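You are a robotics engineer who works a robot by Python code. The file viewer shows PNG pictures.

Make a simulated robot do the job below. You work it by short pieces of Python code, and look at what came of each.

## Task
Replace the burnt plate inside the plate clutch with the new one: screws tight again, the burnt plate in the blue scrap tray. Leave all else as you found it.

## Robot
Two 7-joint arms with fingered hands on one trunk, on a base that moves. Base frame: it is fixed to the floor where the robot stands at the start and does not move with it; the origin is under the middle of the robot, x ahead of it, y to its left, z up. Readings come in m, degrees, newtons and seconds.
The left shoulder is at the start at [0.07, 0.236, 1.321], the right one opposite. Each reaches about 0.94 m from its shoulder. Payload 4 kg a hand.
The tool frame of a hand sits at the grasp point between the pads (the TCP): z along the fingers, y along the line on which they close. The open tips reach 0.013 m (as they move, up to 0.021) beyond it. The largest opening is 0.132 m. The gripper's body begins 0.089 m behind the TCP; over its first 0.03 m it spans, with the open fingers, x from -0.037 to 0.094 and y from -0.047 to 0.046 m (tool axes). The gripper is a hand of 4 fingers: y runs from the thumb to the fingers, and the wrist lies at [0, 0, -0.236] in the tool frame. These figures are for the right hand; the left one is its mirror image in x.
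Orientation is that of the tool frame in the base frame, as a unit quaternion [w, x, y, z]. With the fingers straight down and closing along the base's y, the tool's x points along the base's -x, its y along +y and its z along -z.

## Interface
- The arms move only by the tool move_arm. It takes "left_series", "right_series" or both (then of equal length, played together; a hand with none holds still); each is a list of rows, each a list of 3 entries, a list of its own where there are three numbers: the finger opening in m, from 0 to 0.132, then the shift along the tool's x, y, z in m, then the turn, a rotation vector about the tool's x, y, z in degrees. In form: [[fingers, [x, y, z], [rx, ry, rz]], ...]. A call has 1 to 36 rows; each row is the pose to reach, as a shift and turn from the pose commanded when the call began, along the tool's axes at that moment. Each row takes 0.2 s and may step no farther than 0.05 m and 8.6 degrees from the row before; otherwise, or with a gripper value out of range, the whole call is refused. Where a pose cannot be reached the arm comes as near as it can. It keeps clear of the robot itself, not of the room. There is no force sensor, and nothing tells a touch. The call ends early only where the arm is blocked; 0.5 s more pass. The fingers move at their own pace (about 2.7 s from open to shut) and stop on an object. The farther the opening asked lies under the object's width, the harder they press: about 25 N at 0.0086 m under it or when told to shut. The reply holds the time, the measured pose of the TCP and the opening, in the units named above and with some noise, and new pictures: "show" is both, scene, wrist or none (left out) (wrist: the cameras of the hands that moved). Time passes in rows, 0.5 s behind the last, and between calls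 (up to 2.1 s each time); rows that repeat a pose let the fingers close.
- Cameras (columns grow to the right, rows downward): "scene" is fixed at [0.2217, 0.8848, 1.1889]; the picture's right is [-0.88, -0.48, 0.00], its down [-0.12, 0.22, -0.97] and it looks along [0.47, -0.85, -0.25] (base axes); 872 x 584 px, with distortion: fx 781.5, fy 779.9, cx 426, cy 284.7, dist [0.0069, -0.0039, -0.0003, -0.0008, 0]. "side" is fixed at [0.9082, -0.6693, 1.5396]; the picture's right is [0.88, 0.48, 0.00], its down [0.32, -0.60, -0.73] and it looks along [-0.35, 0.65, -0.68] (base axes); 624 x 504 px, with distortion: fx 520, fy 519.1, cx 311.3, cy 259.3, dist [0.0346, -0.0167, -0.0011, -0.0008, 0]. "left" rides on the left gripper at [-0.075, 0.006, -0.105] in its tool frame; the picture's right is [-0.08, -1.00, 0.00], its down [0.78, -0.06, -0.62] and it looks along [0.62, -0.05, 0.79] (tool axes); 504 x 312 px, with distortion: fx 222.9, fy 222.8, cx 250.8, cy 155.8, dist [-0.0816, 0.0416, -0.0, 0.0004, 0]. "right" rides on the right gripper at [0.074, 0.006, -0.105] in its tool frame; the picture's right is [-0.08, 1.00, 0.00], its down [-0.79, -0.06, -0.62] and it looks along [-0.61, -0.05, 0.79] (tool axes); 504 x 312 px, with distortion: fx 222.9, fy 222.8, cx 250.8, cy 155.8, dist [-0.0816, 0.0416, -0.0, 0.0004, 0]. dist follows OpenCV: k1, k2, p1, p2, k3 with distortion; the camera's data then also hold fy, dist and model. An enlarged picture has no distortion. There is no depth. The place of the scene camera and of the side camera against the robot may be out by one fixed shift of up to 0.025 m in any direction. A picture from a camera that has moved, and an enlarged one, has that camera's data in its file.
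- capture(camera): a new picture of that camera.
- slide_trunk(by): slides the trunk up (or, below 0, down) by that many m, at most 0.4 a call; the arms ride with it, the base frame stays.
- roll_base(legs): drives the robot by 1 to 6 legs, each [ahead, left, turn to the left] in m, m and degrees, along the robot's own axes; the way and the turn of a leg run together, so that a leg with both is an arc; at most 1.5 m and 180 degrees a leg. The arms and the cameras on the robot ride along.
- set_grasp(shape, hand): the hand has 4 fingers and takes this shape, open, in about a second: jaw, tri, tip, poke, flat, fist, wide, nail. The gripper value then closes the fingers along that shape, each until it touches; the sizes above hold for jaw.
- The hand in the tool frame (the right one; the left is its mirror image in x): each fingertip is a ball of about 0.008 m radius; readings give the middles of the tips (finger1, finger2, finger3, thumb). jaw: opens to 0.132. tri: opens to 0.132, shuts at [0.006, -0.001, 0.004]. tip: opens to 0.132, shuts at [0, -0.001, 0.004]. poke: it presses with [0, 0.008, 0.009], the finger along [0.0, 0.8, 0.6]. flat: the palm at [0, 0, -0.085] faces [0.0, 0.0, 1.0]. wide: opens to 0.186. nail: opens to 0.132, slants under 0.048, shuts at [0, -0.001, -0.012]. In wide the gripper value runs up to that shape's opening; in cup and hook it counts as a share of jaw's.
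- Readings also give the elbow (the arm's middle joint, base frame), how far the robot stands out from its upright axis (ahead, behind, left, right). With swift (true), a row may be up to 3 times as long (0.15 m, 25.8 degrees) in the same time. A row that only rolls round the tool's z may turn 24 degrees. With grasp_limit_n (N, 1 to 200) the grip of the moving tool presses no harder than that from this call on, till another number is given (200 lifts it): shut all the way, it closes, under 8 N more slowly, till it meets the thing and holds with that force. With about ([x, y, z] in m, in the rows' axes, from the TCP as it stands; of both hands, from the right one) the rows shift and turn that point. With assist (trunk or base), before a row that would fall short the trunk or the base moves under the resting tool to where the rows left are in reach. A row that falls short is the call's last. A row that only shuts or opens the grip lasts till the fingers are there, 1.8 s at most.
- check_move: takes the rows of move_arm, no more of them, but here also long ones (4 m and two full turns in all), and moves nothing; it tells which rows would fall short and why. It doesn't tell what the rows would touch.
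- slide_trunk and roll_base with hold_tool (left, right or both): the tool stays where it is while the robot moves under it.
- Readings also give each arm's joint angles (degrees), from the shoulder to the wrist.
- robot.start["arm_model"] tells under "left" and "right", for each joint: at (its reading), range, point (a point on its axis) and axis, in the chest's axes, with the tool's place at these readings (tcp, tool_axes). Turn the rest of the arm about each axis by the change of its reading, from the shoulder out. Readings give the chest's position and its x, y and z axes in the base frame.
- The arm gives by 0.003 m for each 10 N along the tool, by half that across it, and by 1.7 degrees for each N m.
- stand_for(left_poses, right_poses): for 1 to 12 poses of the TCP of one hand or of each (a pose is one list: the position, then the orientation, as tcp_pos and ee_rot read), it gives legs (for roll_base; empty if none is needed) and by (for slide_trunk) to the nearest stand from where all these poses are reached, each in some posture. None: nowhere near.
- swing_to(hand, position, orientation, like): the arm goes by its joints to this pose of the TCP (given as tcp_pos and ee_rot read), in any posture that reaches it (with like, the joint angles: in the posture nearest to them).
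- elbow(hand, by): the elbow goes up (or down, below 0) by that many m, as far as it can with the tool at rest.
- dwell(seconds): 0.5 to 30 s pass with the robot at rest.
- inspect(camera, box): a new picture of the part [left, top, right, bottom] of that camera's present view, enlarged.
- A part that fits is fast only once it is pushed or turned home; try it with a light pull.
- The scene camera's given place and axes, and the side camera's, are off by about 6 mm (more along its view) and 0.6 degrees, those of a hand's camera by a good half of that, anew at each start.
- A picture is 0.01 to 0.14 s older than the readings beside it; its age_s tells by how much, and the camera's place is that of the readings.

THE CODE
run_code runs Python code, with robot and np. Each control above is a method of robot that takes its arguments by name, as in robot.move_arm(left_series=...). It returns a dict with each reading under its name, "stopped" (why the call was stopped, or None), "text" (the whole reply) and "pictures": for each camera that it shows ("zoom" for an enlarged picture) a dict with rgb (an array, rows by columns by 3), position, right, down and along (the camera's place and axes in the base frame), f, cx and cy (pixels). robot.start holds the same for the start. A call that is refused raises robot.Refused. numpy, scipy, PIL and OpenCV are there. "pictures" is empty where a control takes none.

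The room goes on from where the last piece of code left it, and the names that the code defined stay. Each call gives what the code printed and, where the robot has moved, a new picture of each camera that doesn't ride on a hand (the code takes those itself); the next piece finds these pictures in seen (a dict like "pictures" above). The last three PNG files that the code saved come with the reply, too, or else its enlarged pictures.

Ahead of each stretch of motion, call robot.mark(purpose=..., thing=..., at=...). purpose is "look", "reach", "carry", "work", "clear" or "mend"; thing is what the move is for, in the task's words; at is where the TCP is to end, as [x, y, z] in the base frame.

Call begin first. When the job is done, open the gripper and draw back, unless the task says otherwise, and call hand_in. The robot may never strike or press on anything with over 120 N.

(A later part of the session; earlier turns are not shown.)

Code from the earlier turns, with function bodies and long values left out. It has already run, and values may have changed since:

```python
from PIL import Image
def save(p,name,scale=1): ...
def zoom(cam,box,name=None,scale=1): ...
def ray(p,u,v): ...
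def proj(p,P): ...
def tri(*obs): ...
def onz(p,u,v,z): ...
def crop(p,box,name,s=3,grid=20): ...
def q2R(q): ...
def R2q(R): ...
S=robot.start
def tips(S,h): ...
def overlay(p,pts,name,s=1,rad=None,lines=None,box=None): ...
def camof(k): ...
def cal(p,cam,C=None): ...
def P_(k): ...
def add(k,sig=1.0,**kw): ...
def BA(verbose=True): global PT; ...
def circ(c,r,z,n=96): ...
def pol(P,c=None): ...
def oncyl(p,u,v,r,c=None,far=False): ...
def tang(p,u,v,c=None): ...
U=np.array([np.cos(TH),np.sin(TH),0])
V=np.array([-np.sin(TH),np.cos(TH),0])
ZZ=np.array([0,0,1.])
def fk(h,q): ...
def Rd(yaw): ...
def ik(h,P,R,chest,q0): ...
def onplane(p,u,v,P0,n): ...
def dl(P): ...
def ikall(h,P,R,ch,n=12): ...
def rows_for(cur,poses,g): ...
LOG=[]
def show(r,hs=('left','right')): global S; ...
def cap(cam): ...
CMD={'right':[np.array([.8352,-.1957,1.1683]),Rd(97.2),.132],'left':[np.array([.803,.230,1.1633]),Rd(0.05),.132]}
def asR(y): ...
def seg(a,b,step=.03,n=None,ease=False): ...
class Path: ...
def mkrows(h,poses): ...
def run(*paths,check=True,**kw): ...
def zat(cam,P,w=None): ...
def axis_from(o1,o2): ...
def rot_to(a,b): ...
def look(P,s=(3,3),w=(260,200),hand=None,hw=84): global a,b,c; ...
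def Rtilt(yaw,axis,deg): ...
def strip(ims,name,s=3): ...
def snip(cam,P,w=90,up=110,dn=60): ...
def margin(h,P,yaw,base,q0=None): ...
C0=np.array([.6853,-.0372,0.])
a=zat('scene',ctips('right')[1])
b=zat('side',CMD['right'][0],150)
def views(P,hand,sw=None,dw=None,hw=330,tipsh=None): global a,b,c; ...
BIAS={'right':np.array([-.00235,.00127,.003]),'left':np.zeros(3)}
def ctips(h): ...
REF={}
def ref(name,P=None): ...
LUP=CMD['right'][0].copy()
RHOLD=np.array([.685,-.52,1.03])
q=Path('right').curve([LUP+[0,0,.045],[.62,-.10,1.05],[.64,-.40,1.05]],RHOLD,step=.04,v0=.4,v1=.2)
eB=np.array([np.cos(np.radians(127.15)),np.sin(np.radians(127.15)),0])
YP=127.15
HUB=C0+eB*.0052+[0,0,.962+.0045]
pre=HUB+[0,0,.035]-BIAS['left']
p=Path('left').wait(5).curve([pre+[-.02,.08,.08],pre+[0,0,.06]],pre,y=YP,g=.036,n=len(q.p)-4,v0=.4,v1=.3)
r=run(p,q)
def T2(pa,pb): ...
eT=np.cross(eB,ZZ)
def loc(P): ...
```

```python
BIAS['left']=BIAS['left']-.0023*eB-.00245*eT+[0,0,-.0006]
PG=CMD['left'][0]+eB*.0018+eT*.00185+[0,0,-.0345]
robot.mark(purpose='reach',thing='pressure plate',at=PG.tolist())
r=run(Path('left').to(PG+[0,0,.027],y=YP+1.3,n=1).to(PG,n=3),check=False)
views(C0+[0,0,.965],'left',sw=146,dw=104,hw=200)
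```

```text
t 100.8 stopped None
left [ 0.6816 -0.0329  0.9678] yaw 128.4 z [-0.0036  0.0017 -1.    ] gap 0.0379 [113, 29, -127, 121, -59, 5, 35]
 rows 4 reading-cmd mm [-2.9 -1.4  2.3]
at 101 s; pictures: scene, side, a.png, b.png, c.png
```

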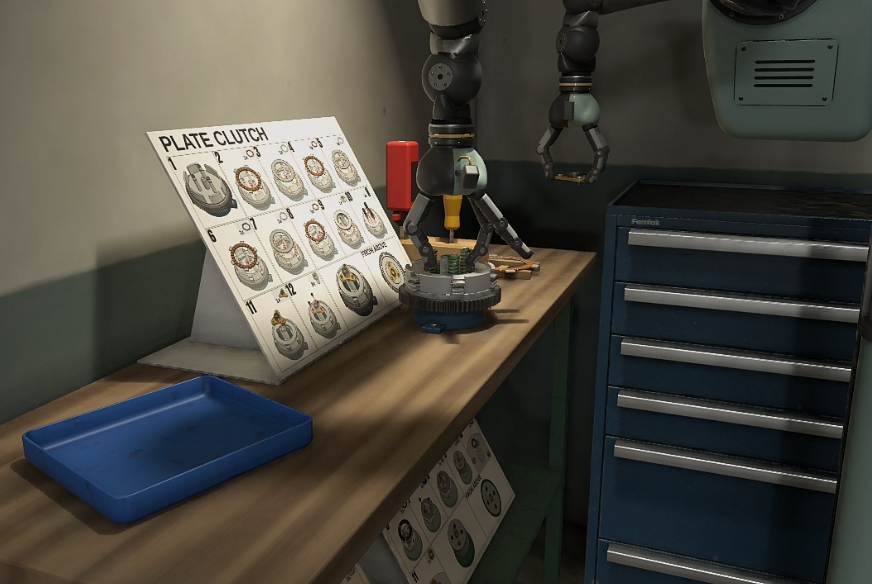

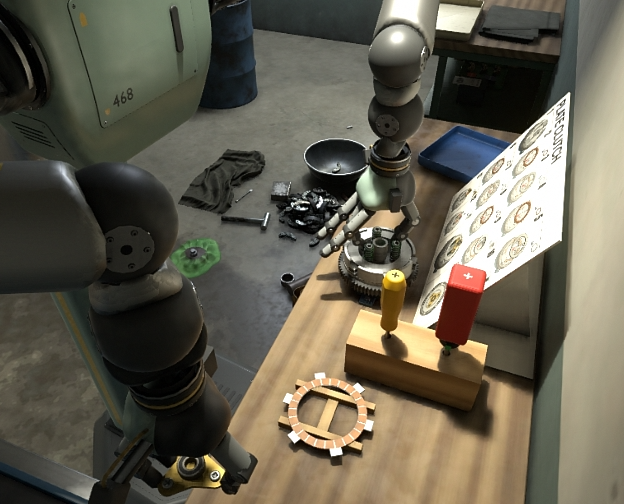

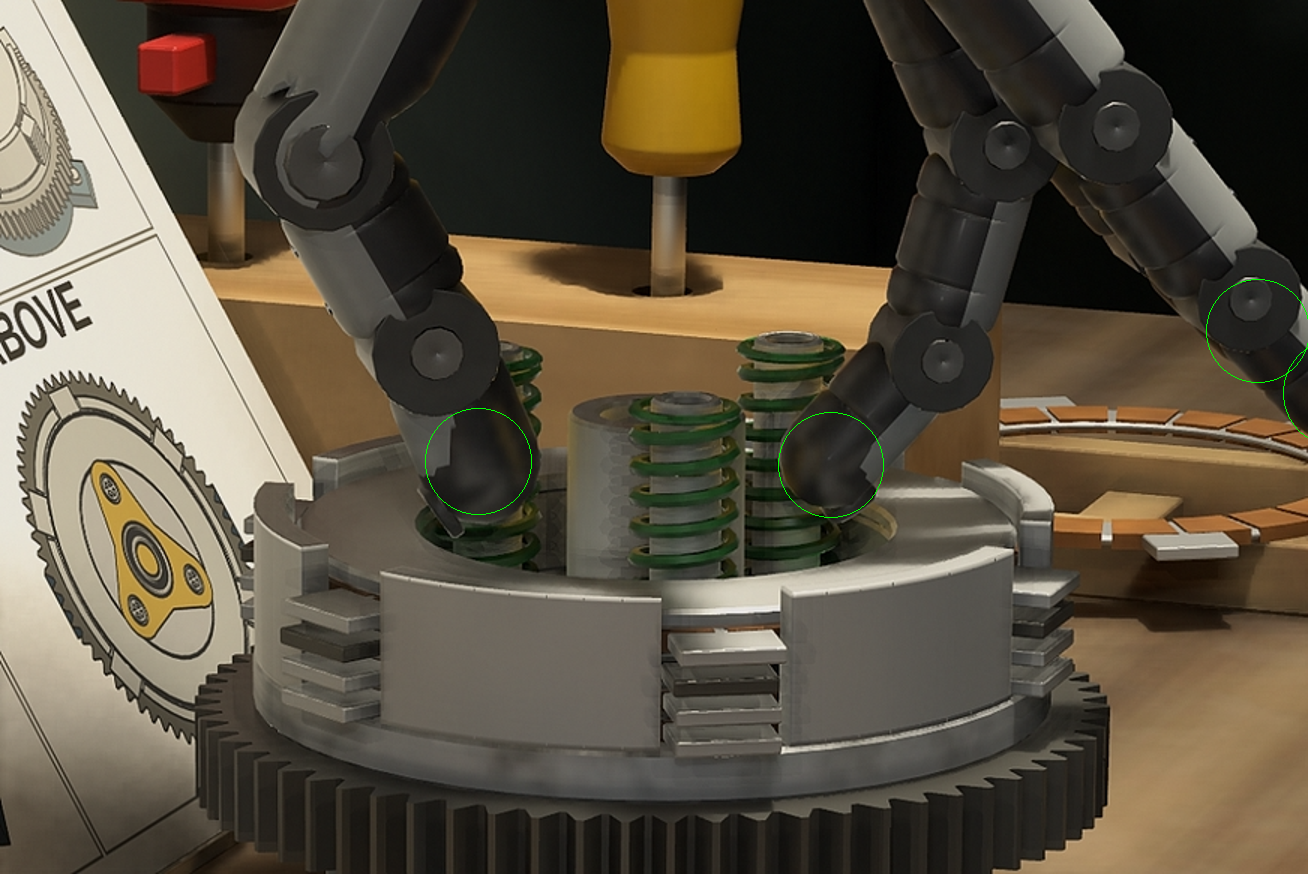

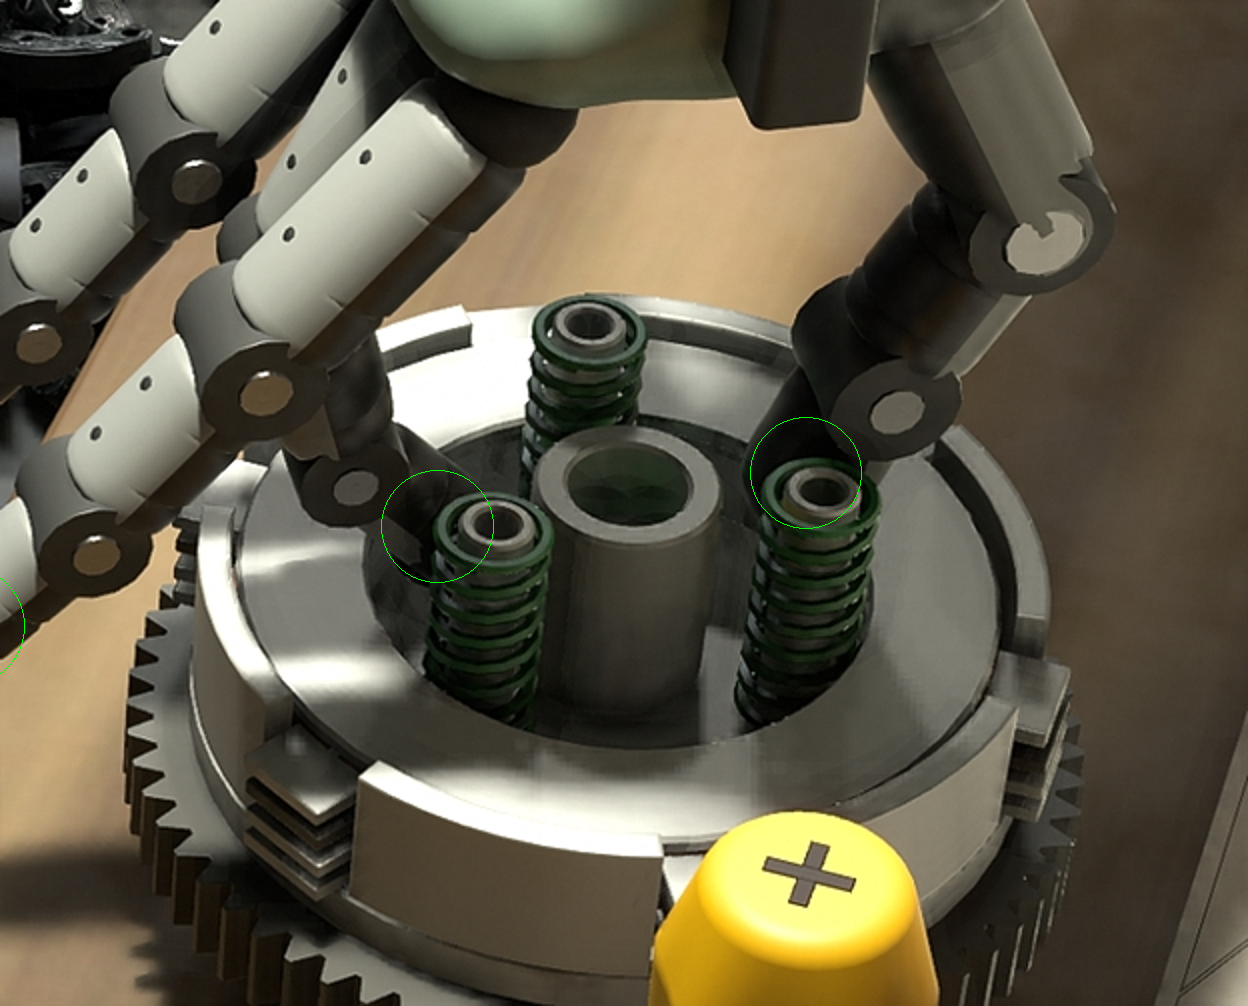

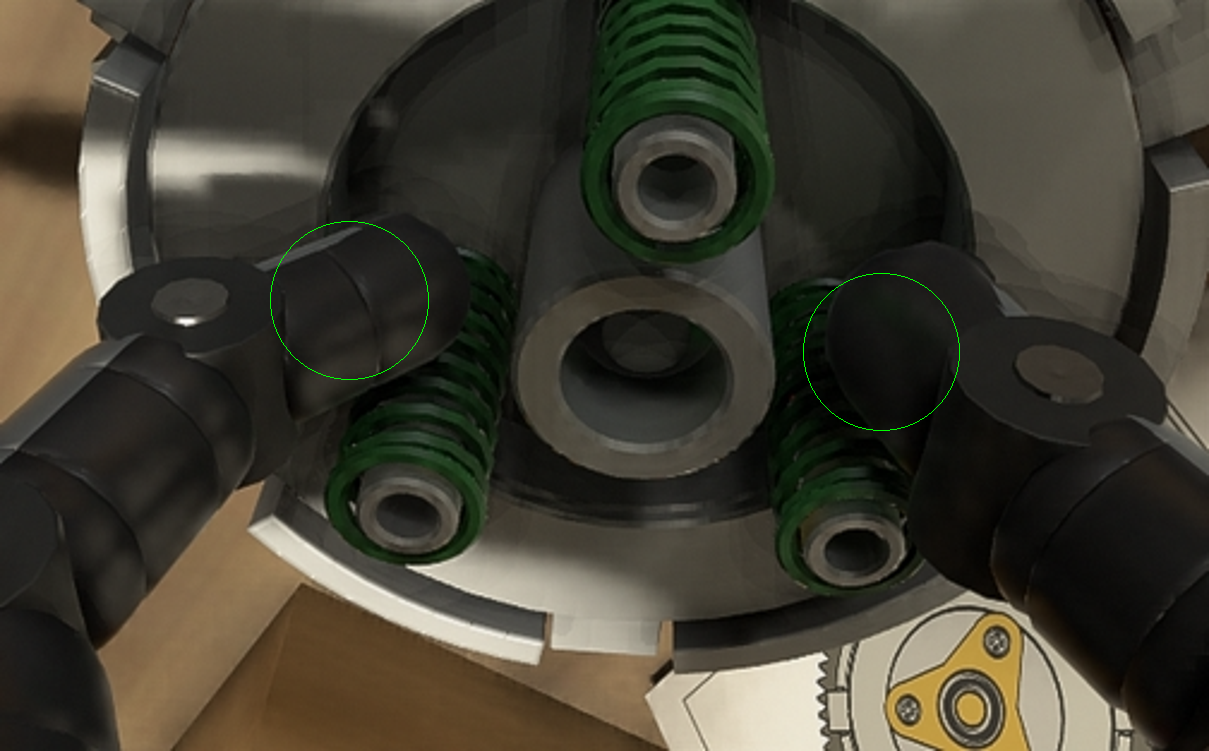

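```python
def ref(name,P=None,h='left'):
    P=C0+[0,0,.975] if P is None else P
    REF[name]=dict(a=zat('scene',P),b=zat('side',P),cmd=CMD[h][0].copy(),R=CMD[h][1].copy());return REF[name]
r=run(Path('left').grip(.012,2),check=False,grasp_limit_n=10);print(r['left_fingertips'])
PGRIP=CMD['left'][0].copy();g0=ref('pgrip')
robot.mark(purpose='carry',thing='pressure plate with its springs',at=(PGRIP+[0,0,.06]).tolist())
r=run(Path('left').by([0,0,.003],n=1).by([0,0,.012],n=3),check=False);print(r['left_fingertips'])
g1=ref('pup15')
save(g0['a'],'a.png',1.4);save(g1['a'],'b.png',1.4);save(g1['b'],'c.png',1.8)
```

```text
t 102.3 stopped None
left [ 0.6813 -0.0331  0.9678] yaw 128.3 z [-0.0036  0.0017 -1.    ] gap 0.0218 [113, 29, -127, 121, -59, 5, 35]
 rows 2 reading-cmd mm [-3.2 -1.6  2.3]
[[-0.0228, 0.0842, -0.0003], [0.0, 0.0172, 0.0042], [0.0232, 0.0878, -0.0011], [0.0001, -0.0201, 0.0032]]
t 103.7 stopped None
left [ 0.6814 -0.0328  0.9826] yaw 128.3 z [-0.0036  0.0017 -1.    ] gap 0.0206 [114, 30, -126, 122, -60, 6, 36]
 rows 4 reading-cmd mm [-3.1 -1.3  2.1]
[[-0.0232, 0.0783, 0.0042], [0.0003, 0.017, 0.0049], [0.0235, 0.0771, 0.0042], [0.0001, -0.0183, 0.0033]]
at 104 s; pictures: scene, side, a.png, b.png, c.png
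```

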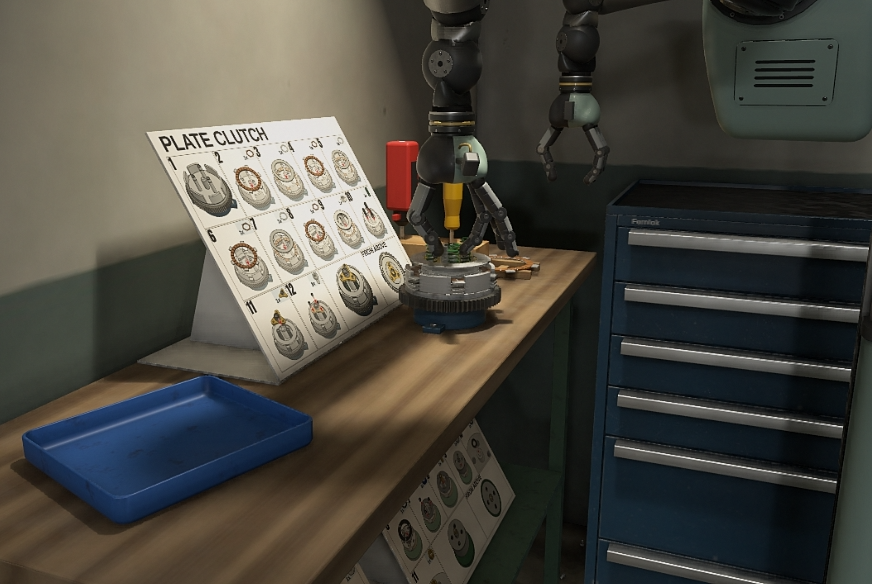

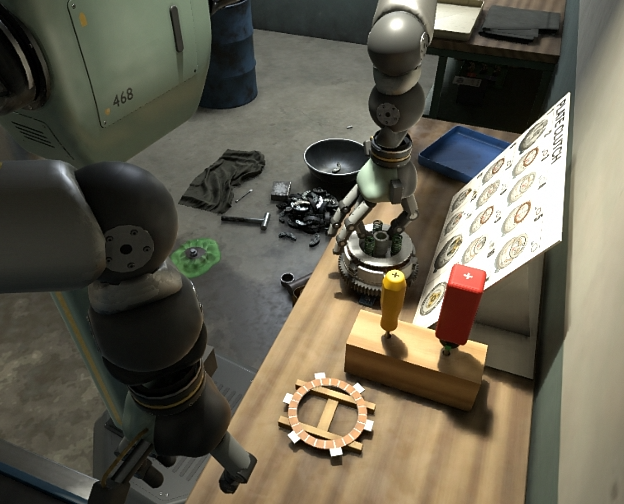

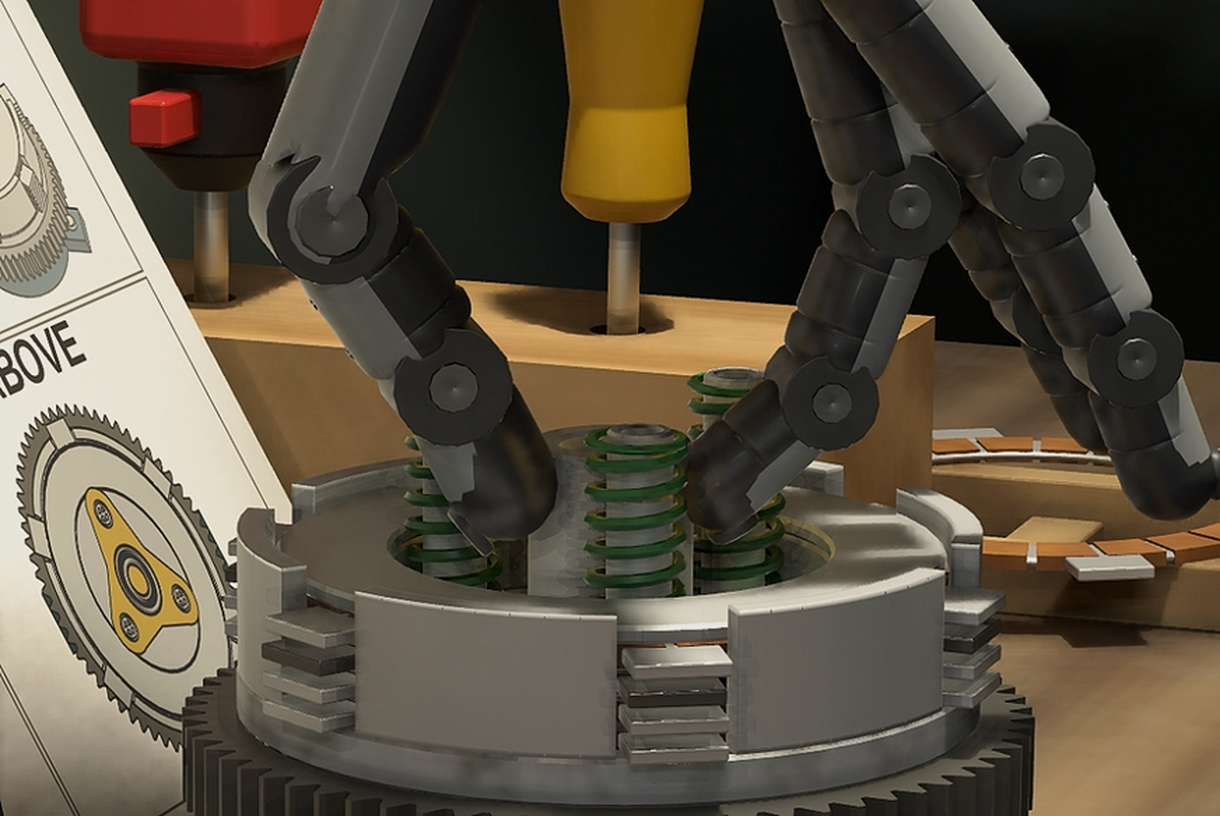

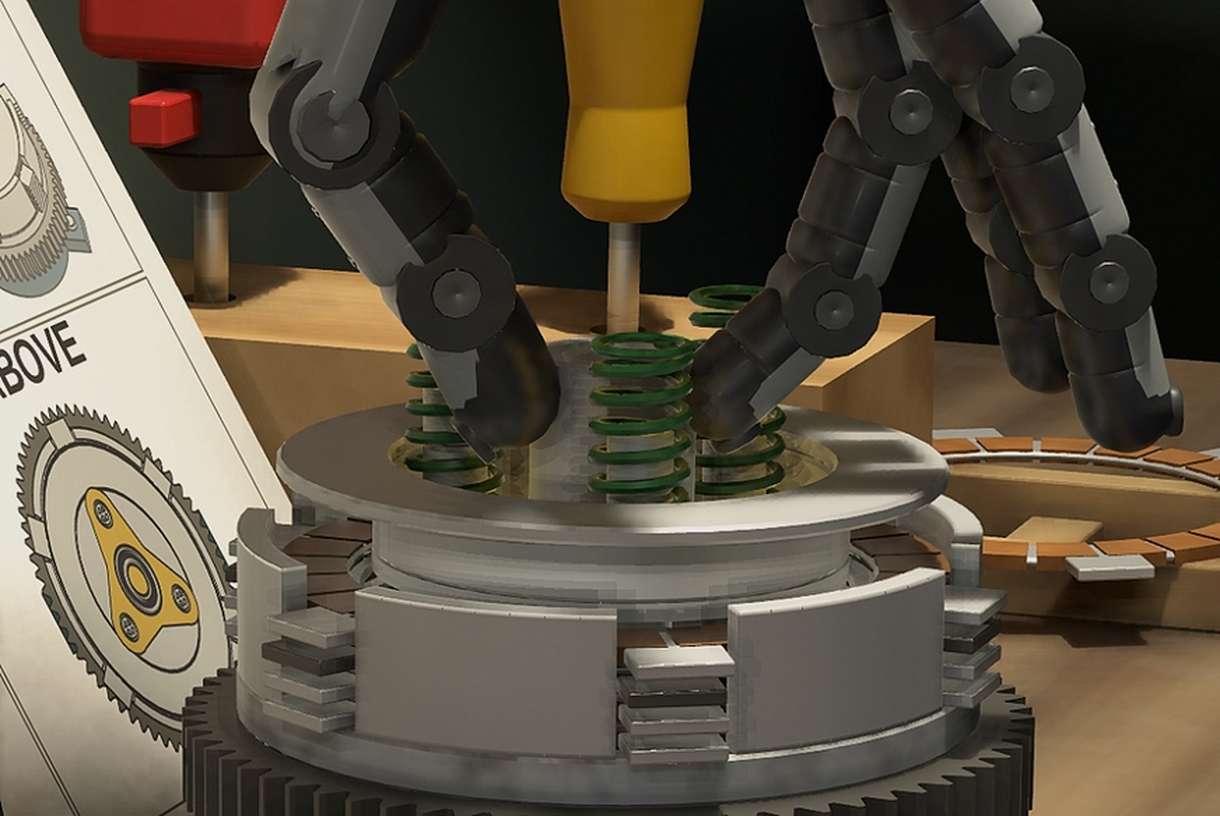

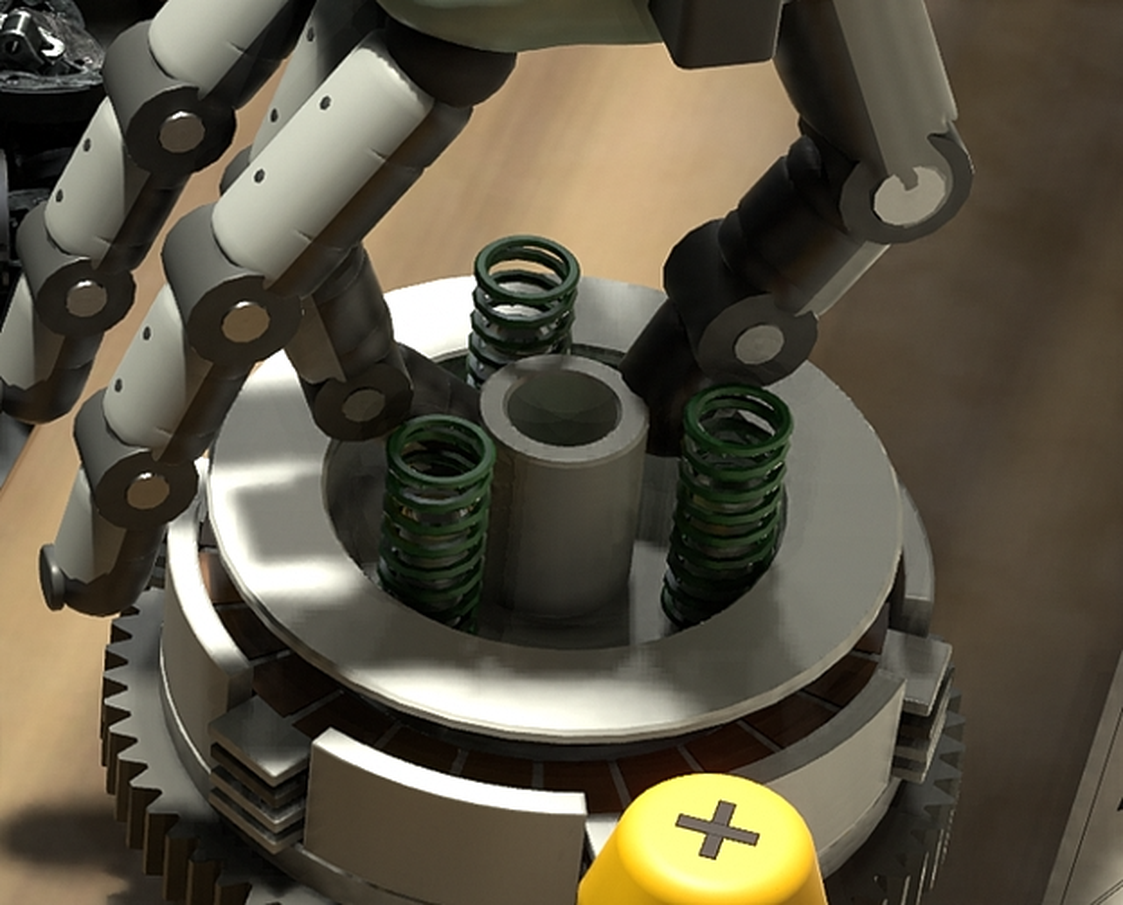

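```python
print(S['right_fingertips'],S['right_finger_gap']);print([ (l['time_s'],l['right_finger_gap'],l['right_fingertips'][3],l['right_fingertips'][0]) for l in LOG[-6:]])
c=cap('right');save(c,'a.png',2.4)
zoom('scene',[490,140,640,300],'b.png',1.3)
zoom('side',[90,380,330,504],'c.png',1.8)
```

```text
[[0.0228, 0.0342, 0.0047], [-0.0004, 0.034, 0.0045], [-0.023, 0.0343, 0.0049], [-0.0001, -0.0358, 0.003]] 0.0531
[(93.9, 0.0546, [0.0, -0.0379, 0.0035], [0.023, 0.0354, 0.0053]), (94.8, 0.0546, [0.0, -0.0379, 0.0035], [0.023, 0.0354, 0.0053]), (99.6, 0.0548, [0.0, -0.0379, 0.0035], [0.0238, 0.0346, 0.0047]), (100.8, 0.0548, [0.0, -0.0379, 0.0035], [0.0238, 0.0346, 0.0047]), (102.3, 0.0531, [-0.0001, -0.0358, 0.003], [0.0228, 0.0342, 0.0047]), (103.7, 0.0531, [-0.0001, -0.0358, 0.003], [0.0228, 0.0342, 0.0047])]
at 105 s; pictures: a.png, b.png, c.png
```

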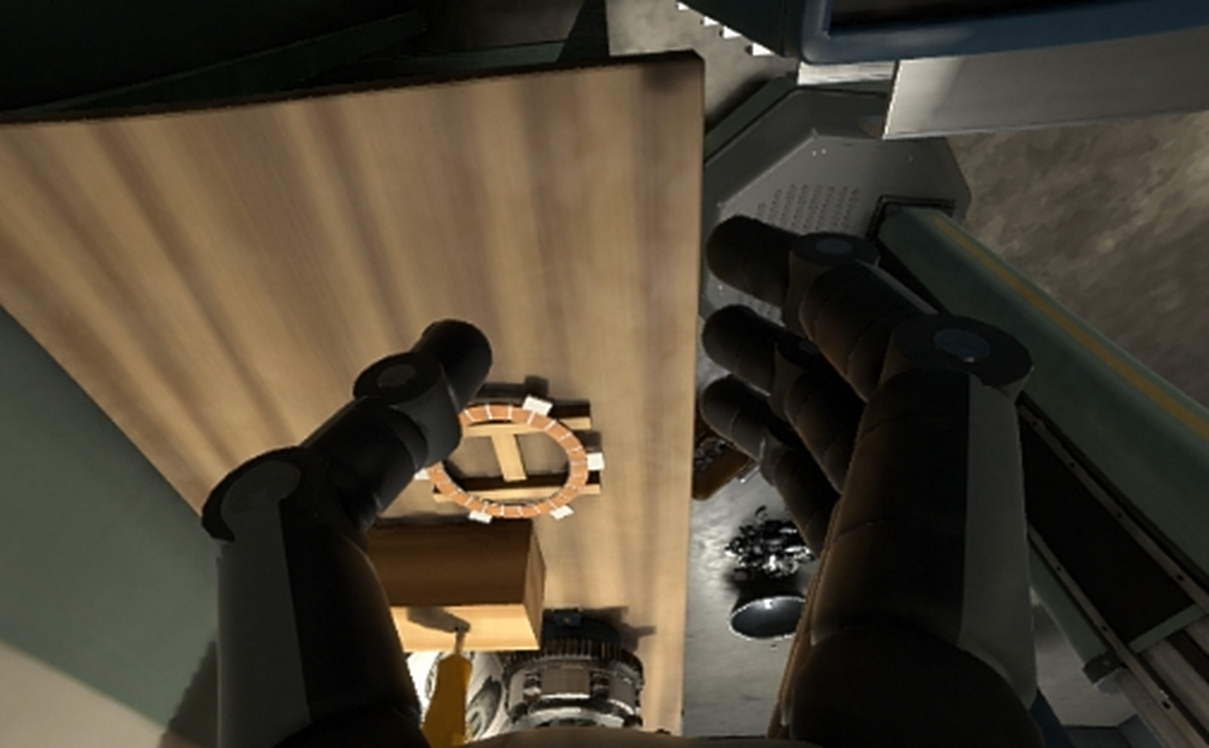

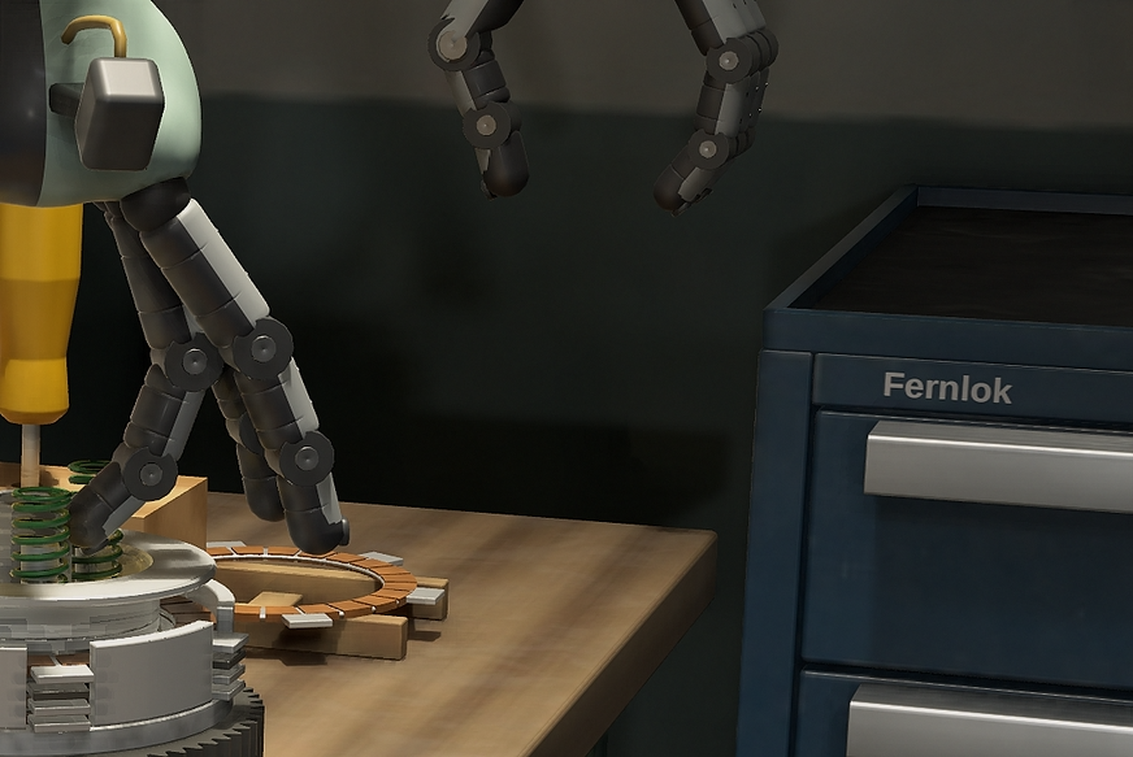

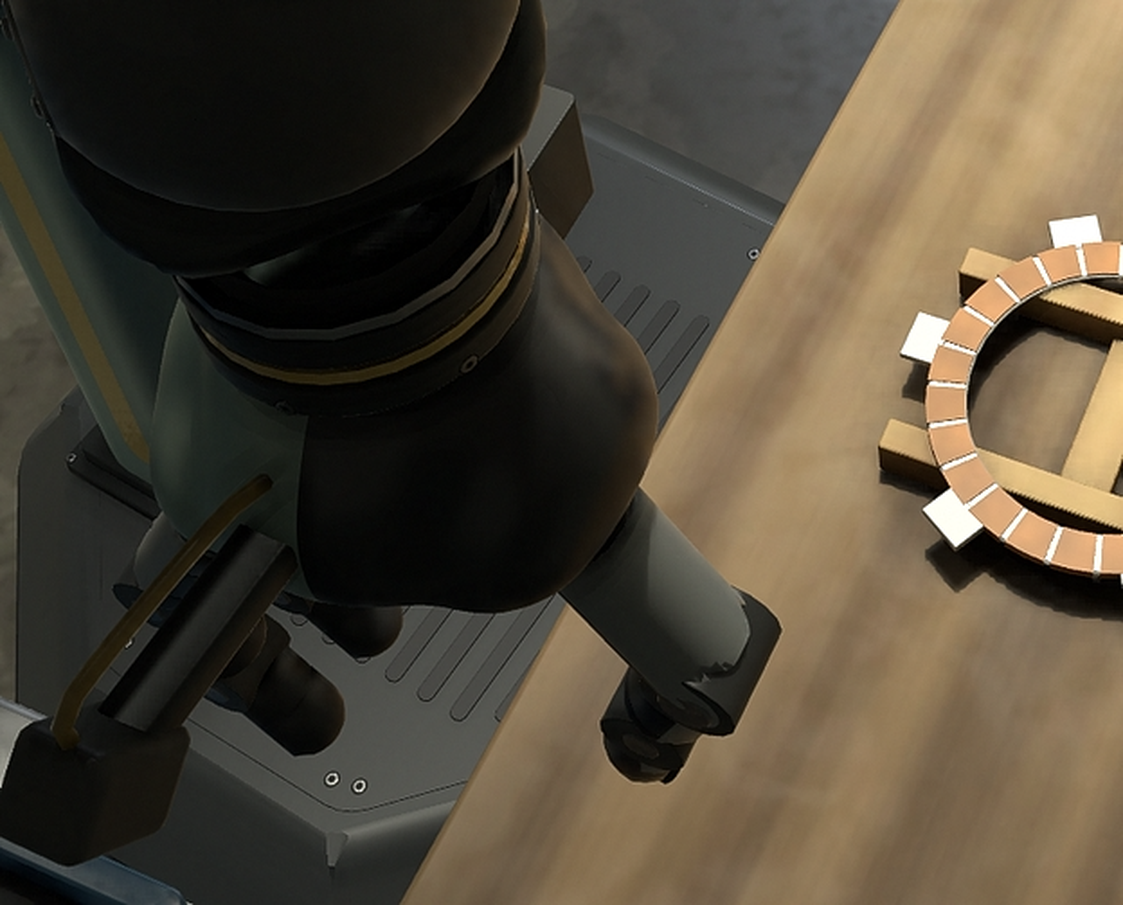

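```python
def bright(p,name,s=2,g=.55):
    x=(p['rgb']/255.)**g;im=Image.fromarray((x*255).astype(np.uint8));im.resize((int(im.width*s),int(im.height*s)),Image.BICUBIC).save(name)
bright(zoom('right',[260,0,420,100]),'a.png',2.4)
bright(zoom('right',[110,0,300,60]),'b.png',2.4)
bright(zoom('scene',[440,400,720,584]),'c.png',1.4)
```

```text
at 105 s; pictures: a.png, b.png, c.png
```

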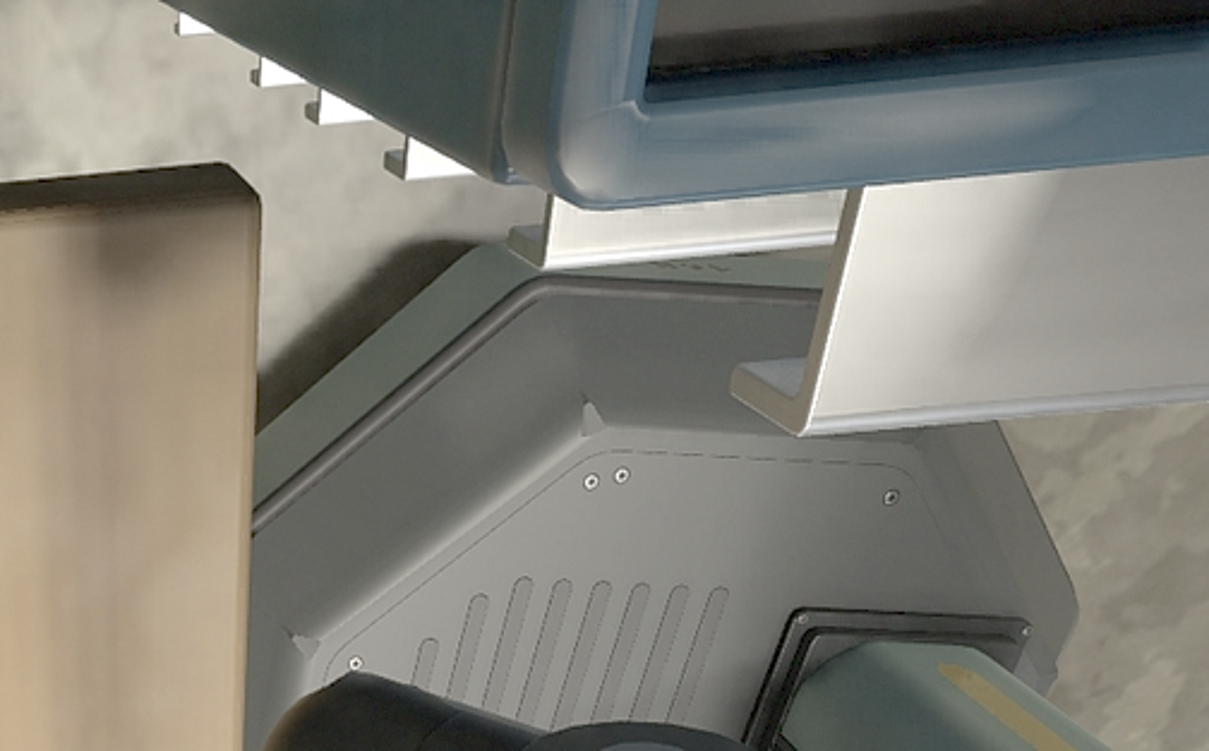

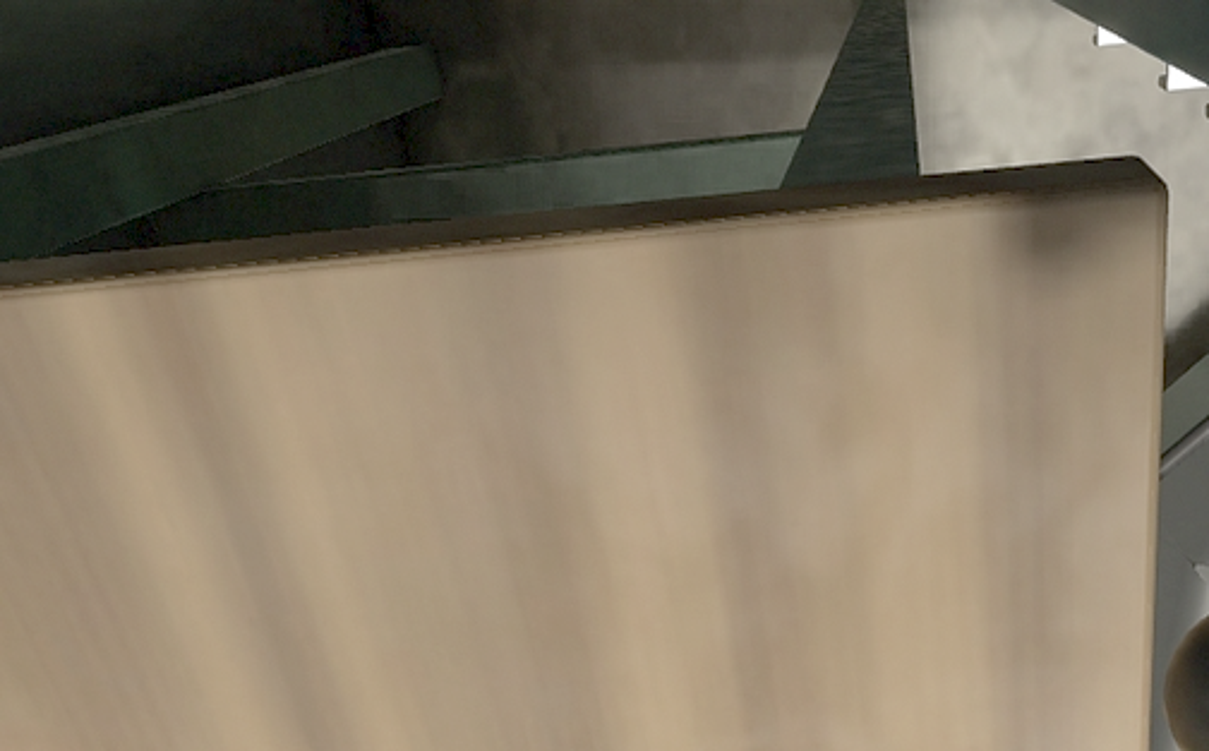

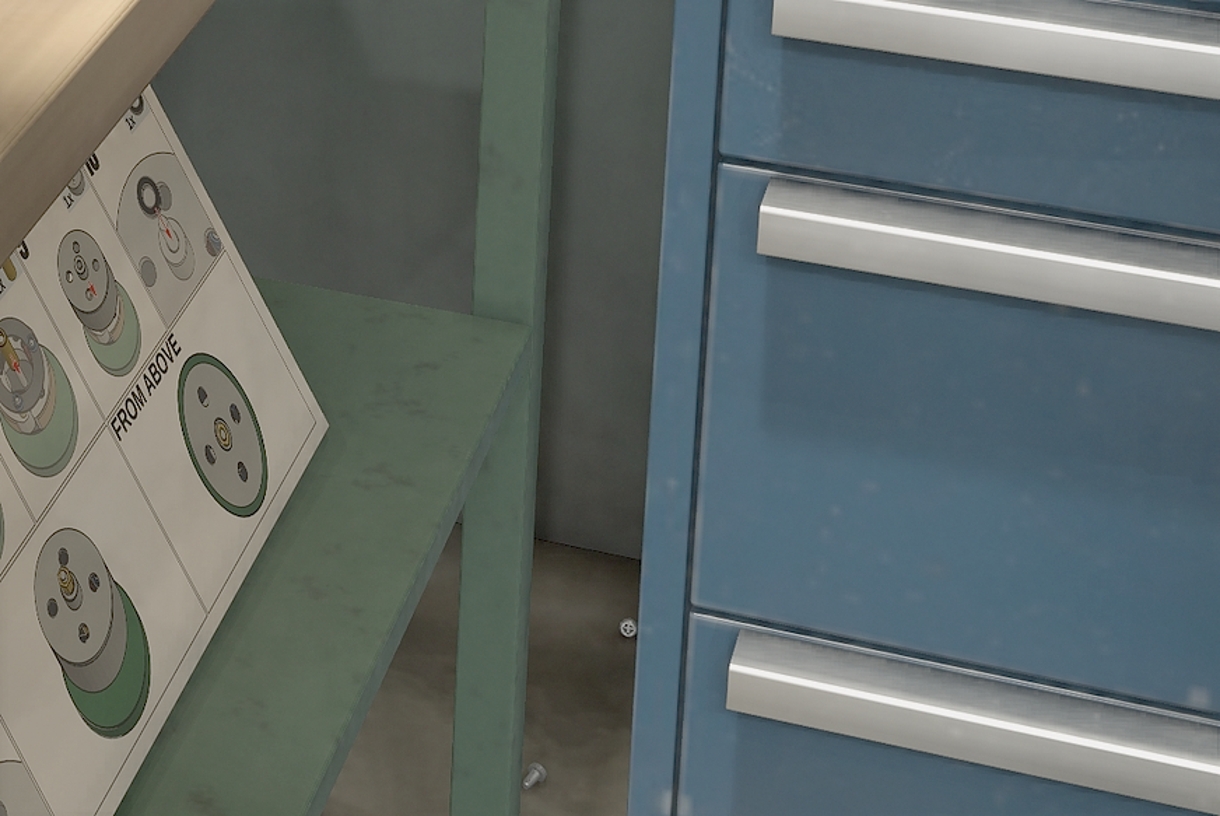

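```python
p=cal(zoom('scene',[440,400,720,584]),'scene')
def uv_(P): return np.round([P@U,P@V,P[2]],3)
for n,(u,v,z) in dict(s1=(628,628,.005),s2=(534,775,.004),wallbase=(590,549,0),shelfcorner=(528,324,None)).items():
    if z is None: continue
    P=onz(p,u/1.4,v/1.4,z);print(n,P,uv_(P))
print('bench corner',uv_(PT['tcr']),uv_(PT['tcl']),'cabinet corner',uv_(np.array([0.6274,-0.5802,0.967])),'hand',uv_(CMD['right'][0]))
bright(zoom('scene',[530,490,675,584]),'a.png',1.4)
bright(cal(zoom('scene',[300,400,620,584]),'scene'),'b.png',1.4)
bright(cap('side'),'c.png',2,.7)
```

```text
s1 [ 0.7371 -0.9451  0.005 ] [ 0.614 -1.03   0.005]
s2 [ 0.7385 -0.7772  0.004 ] [ 0.636 -0.863  0.004]
wallbase [ 0.7883 -1.0272  0.    ] [ 0.654 -1.117  0.   ]
bench corner [ 0.561 -0.636  0.882] [0.562 0.507 0.882] cabinet corner [ 0.55  -0.654  0.967] hand [ 0.615 -0.601  1.03 ]
at 105 s; pictures: a.png, b.png, c.png
```

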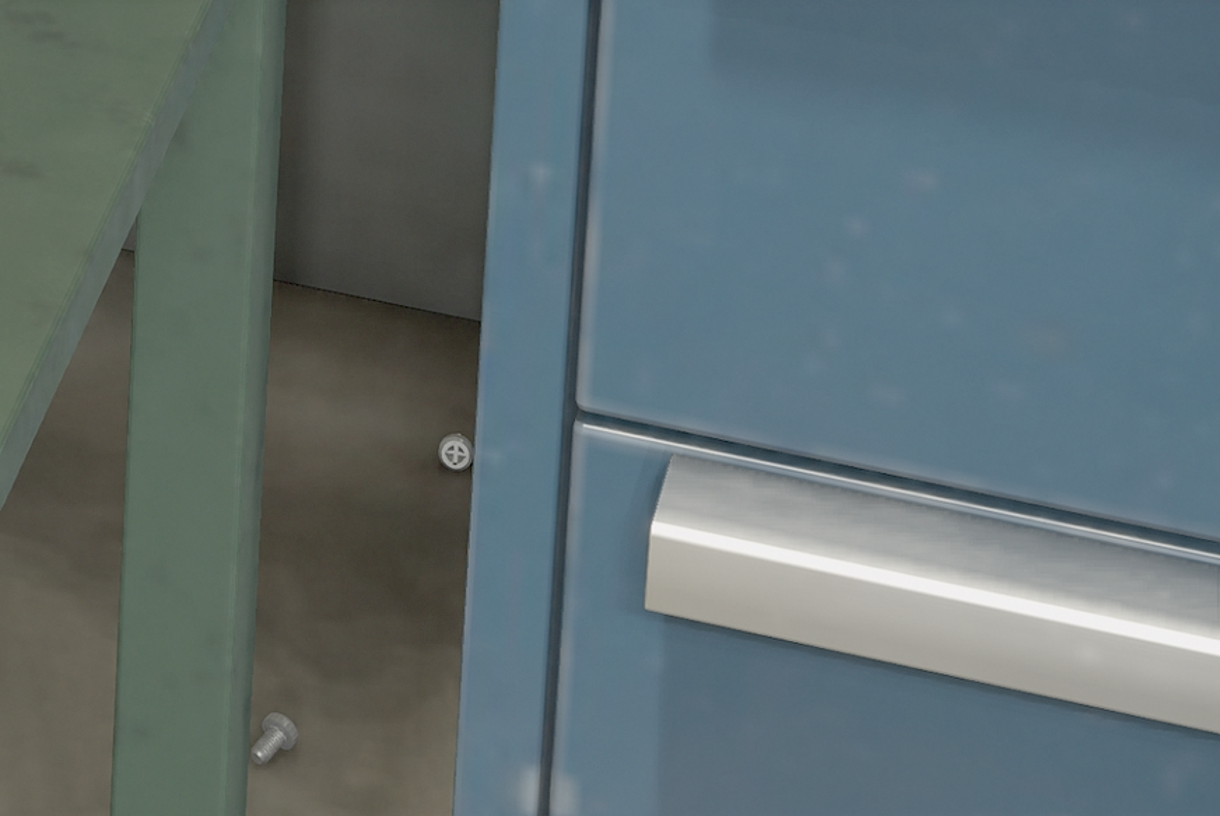

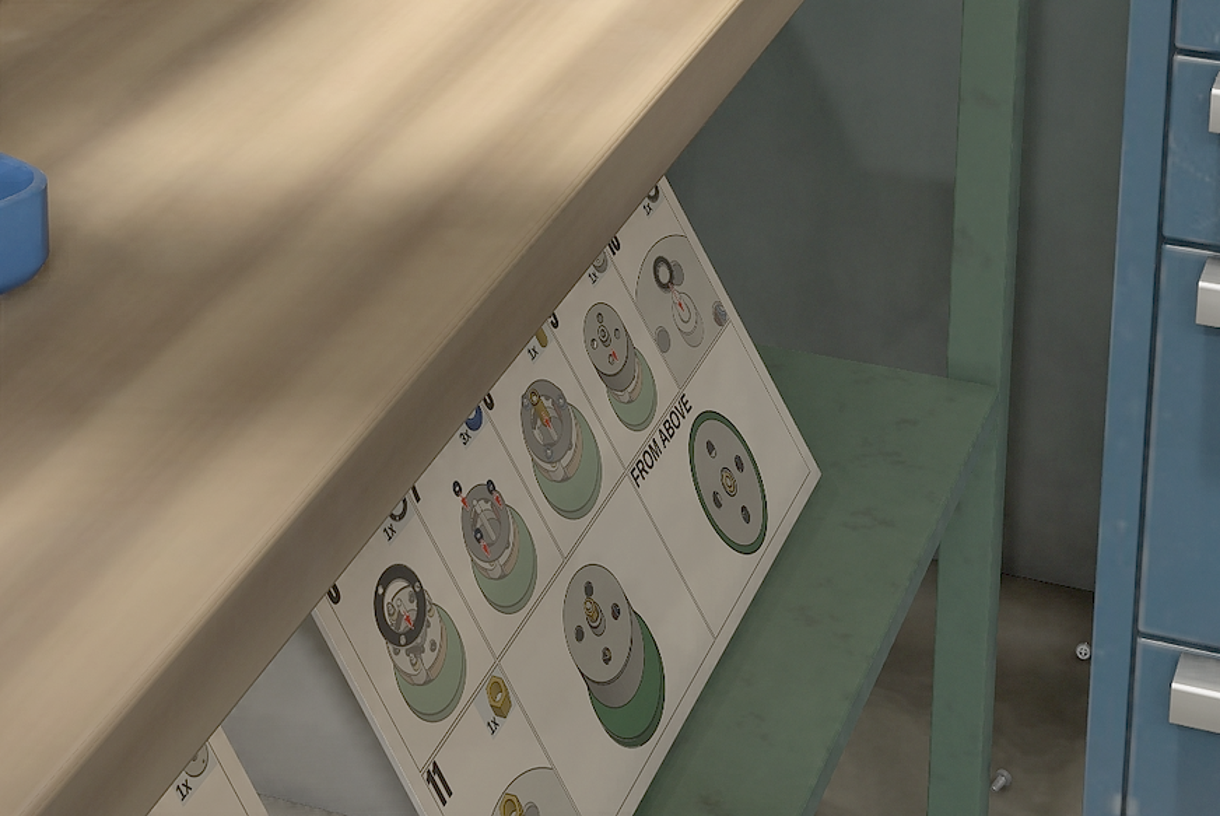

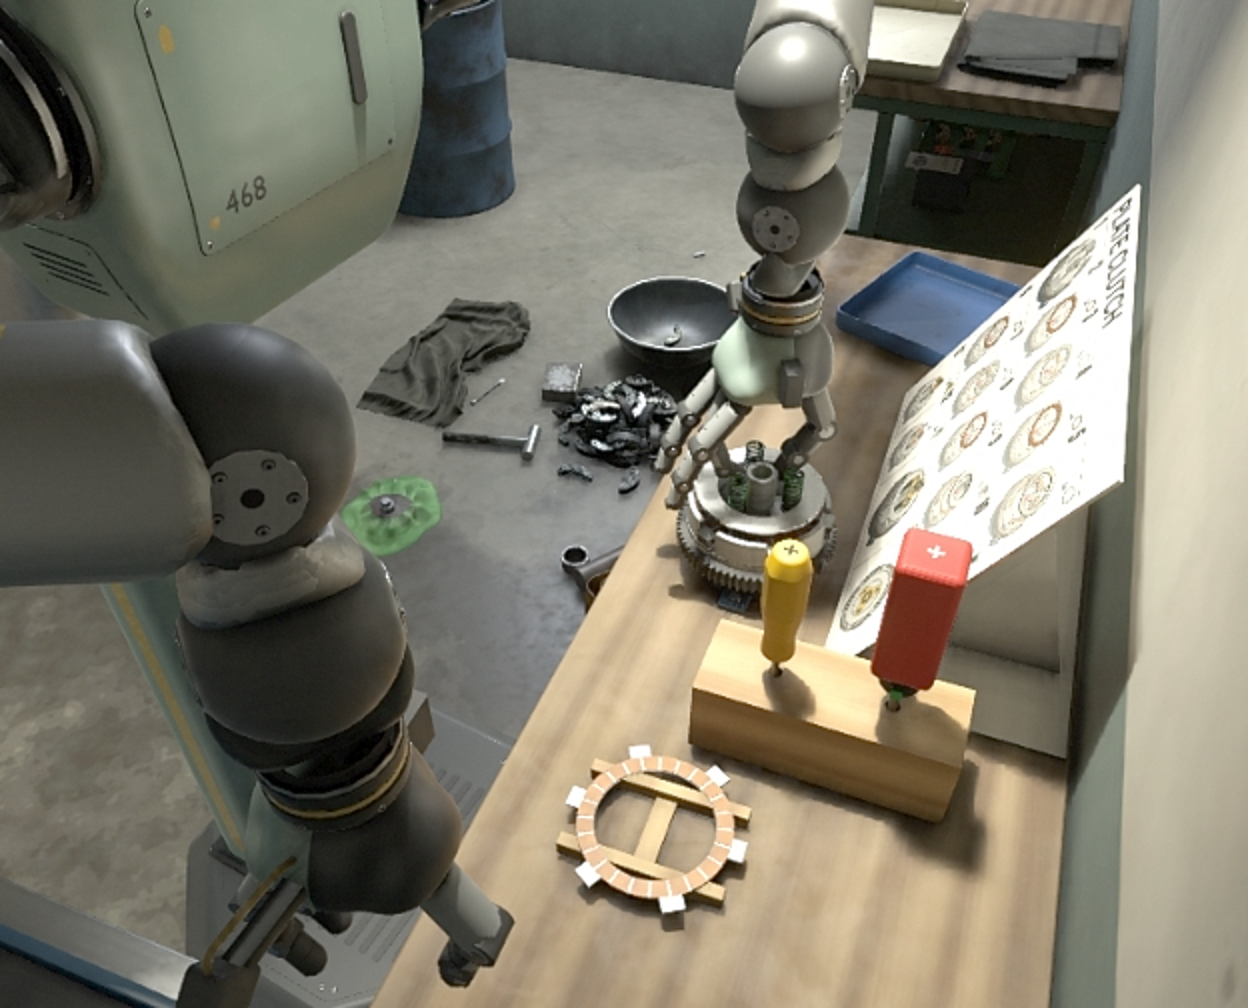

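```python
g2=ref('pnow')
robot.mark(purpose='carry',thing='pressure plate with its springs',at=(PGRIP+[0,0,.05]).tolist())
r=run(Path('left').by([0,0,.033],n=6),check=False);print(r['left_fingertips'])
g1=ref('pup48',C0+[0,0,.99])
save(g2['a'],'a.png',1.4);save(g1['a'],'b.png',1.4);save(g1['b'],'c.png',1.8)
```

```text
t 106.2 stopped None
left [ 0.6821 -0.0324  1.0162] yaw 128.3 z [-0.0045 -0.0001 -1.    ] gap 0.0206 [119, 31, -124, 124, -62, 11, 36]
 rows 6 reading-cmd mm [-2.4 -0.9  2.7]
[[-0.0232, 0.0783, 0.0042], [0.0003, 0.017, 0.0049], [0.0235, 0.0771, 0.0042], [0.0001, -0.0183, 0.0033]]
at 106 s; pictures: scene, side, a.png, b.png, c.png
```

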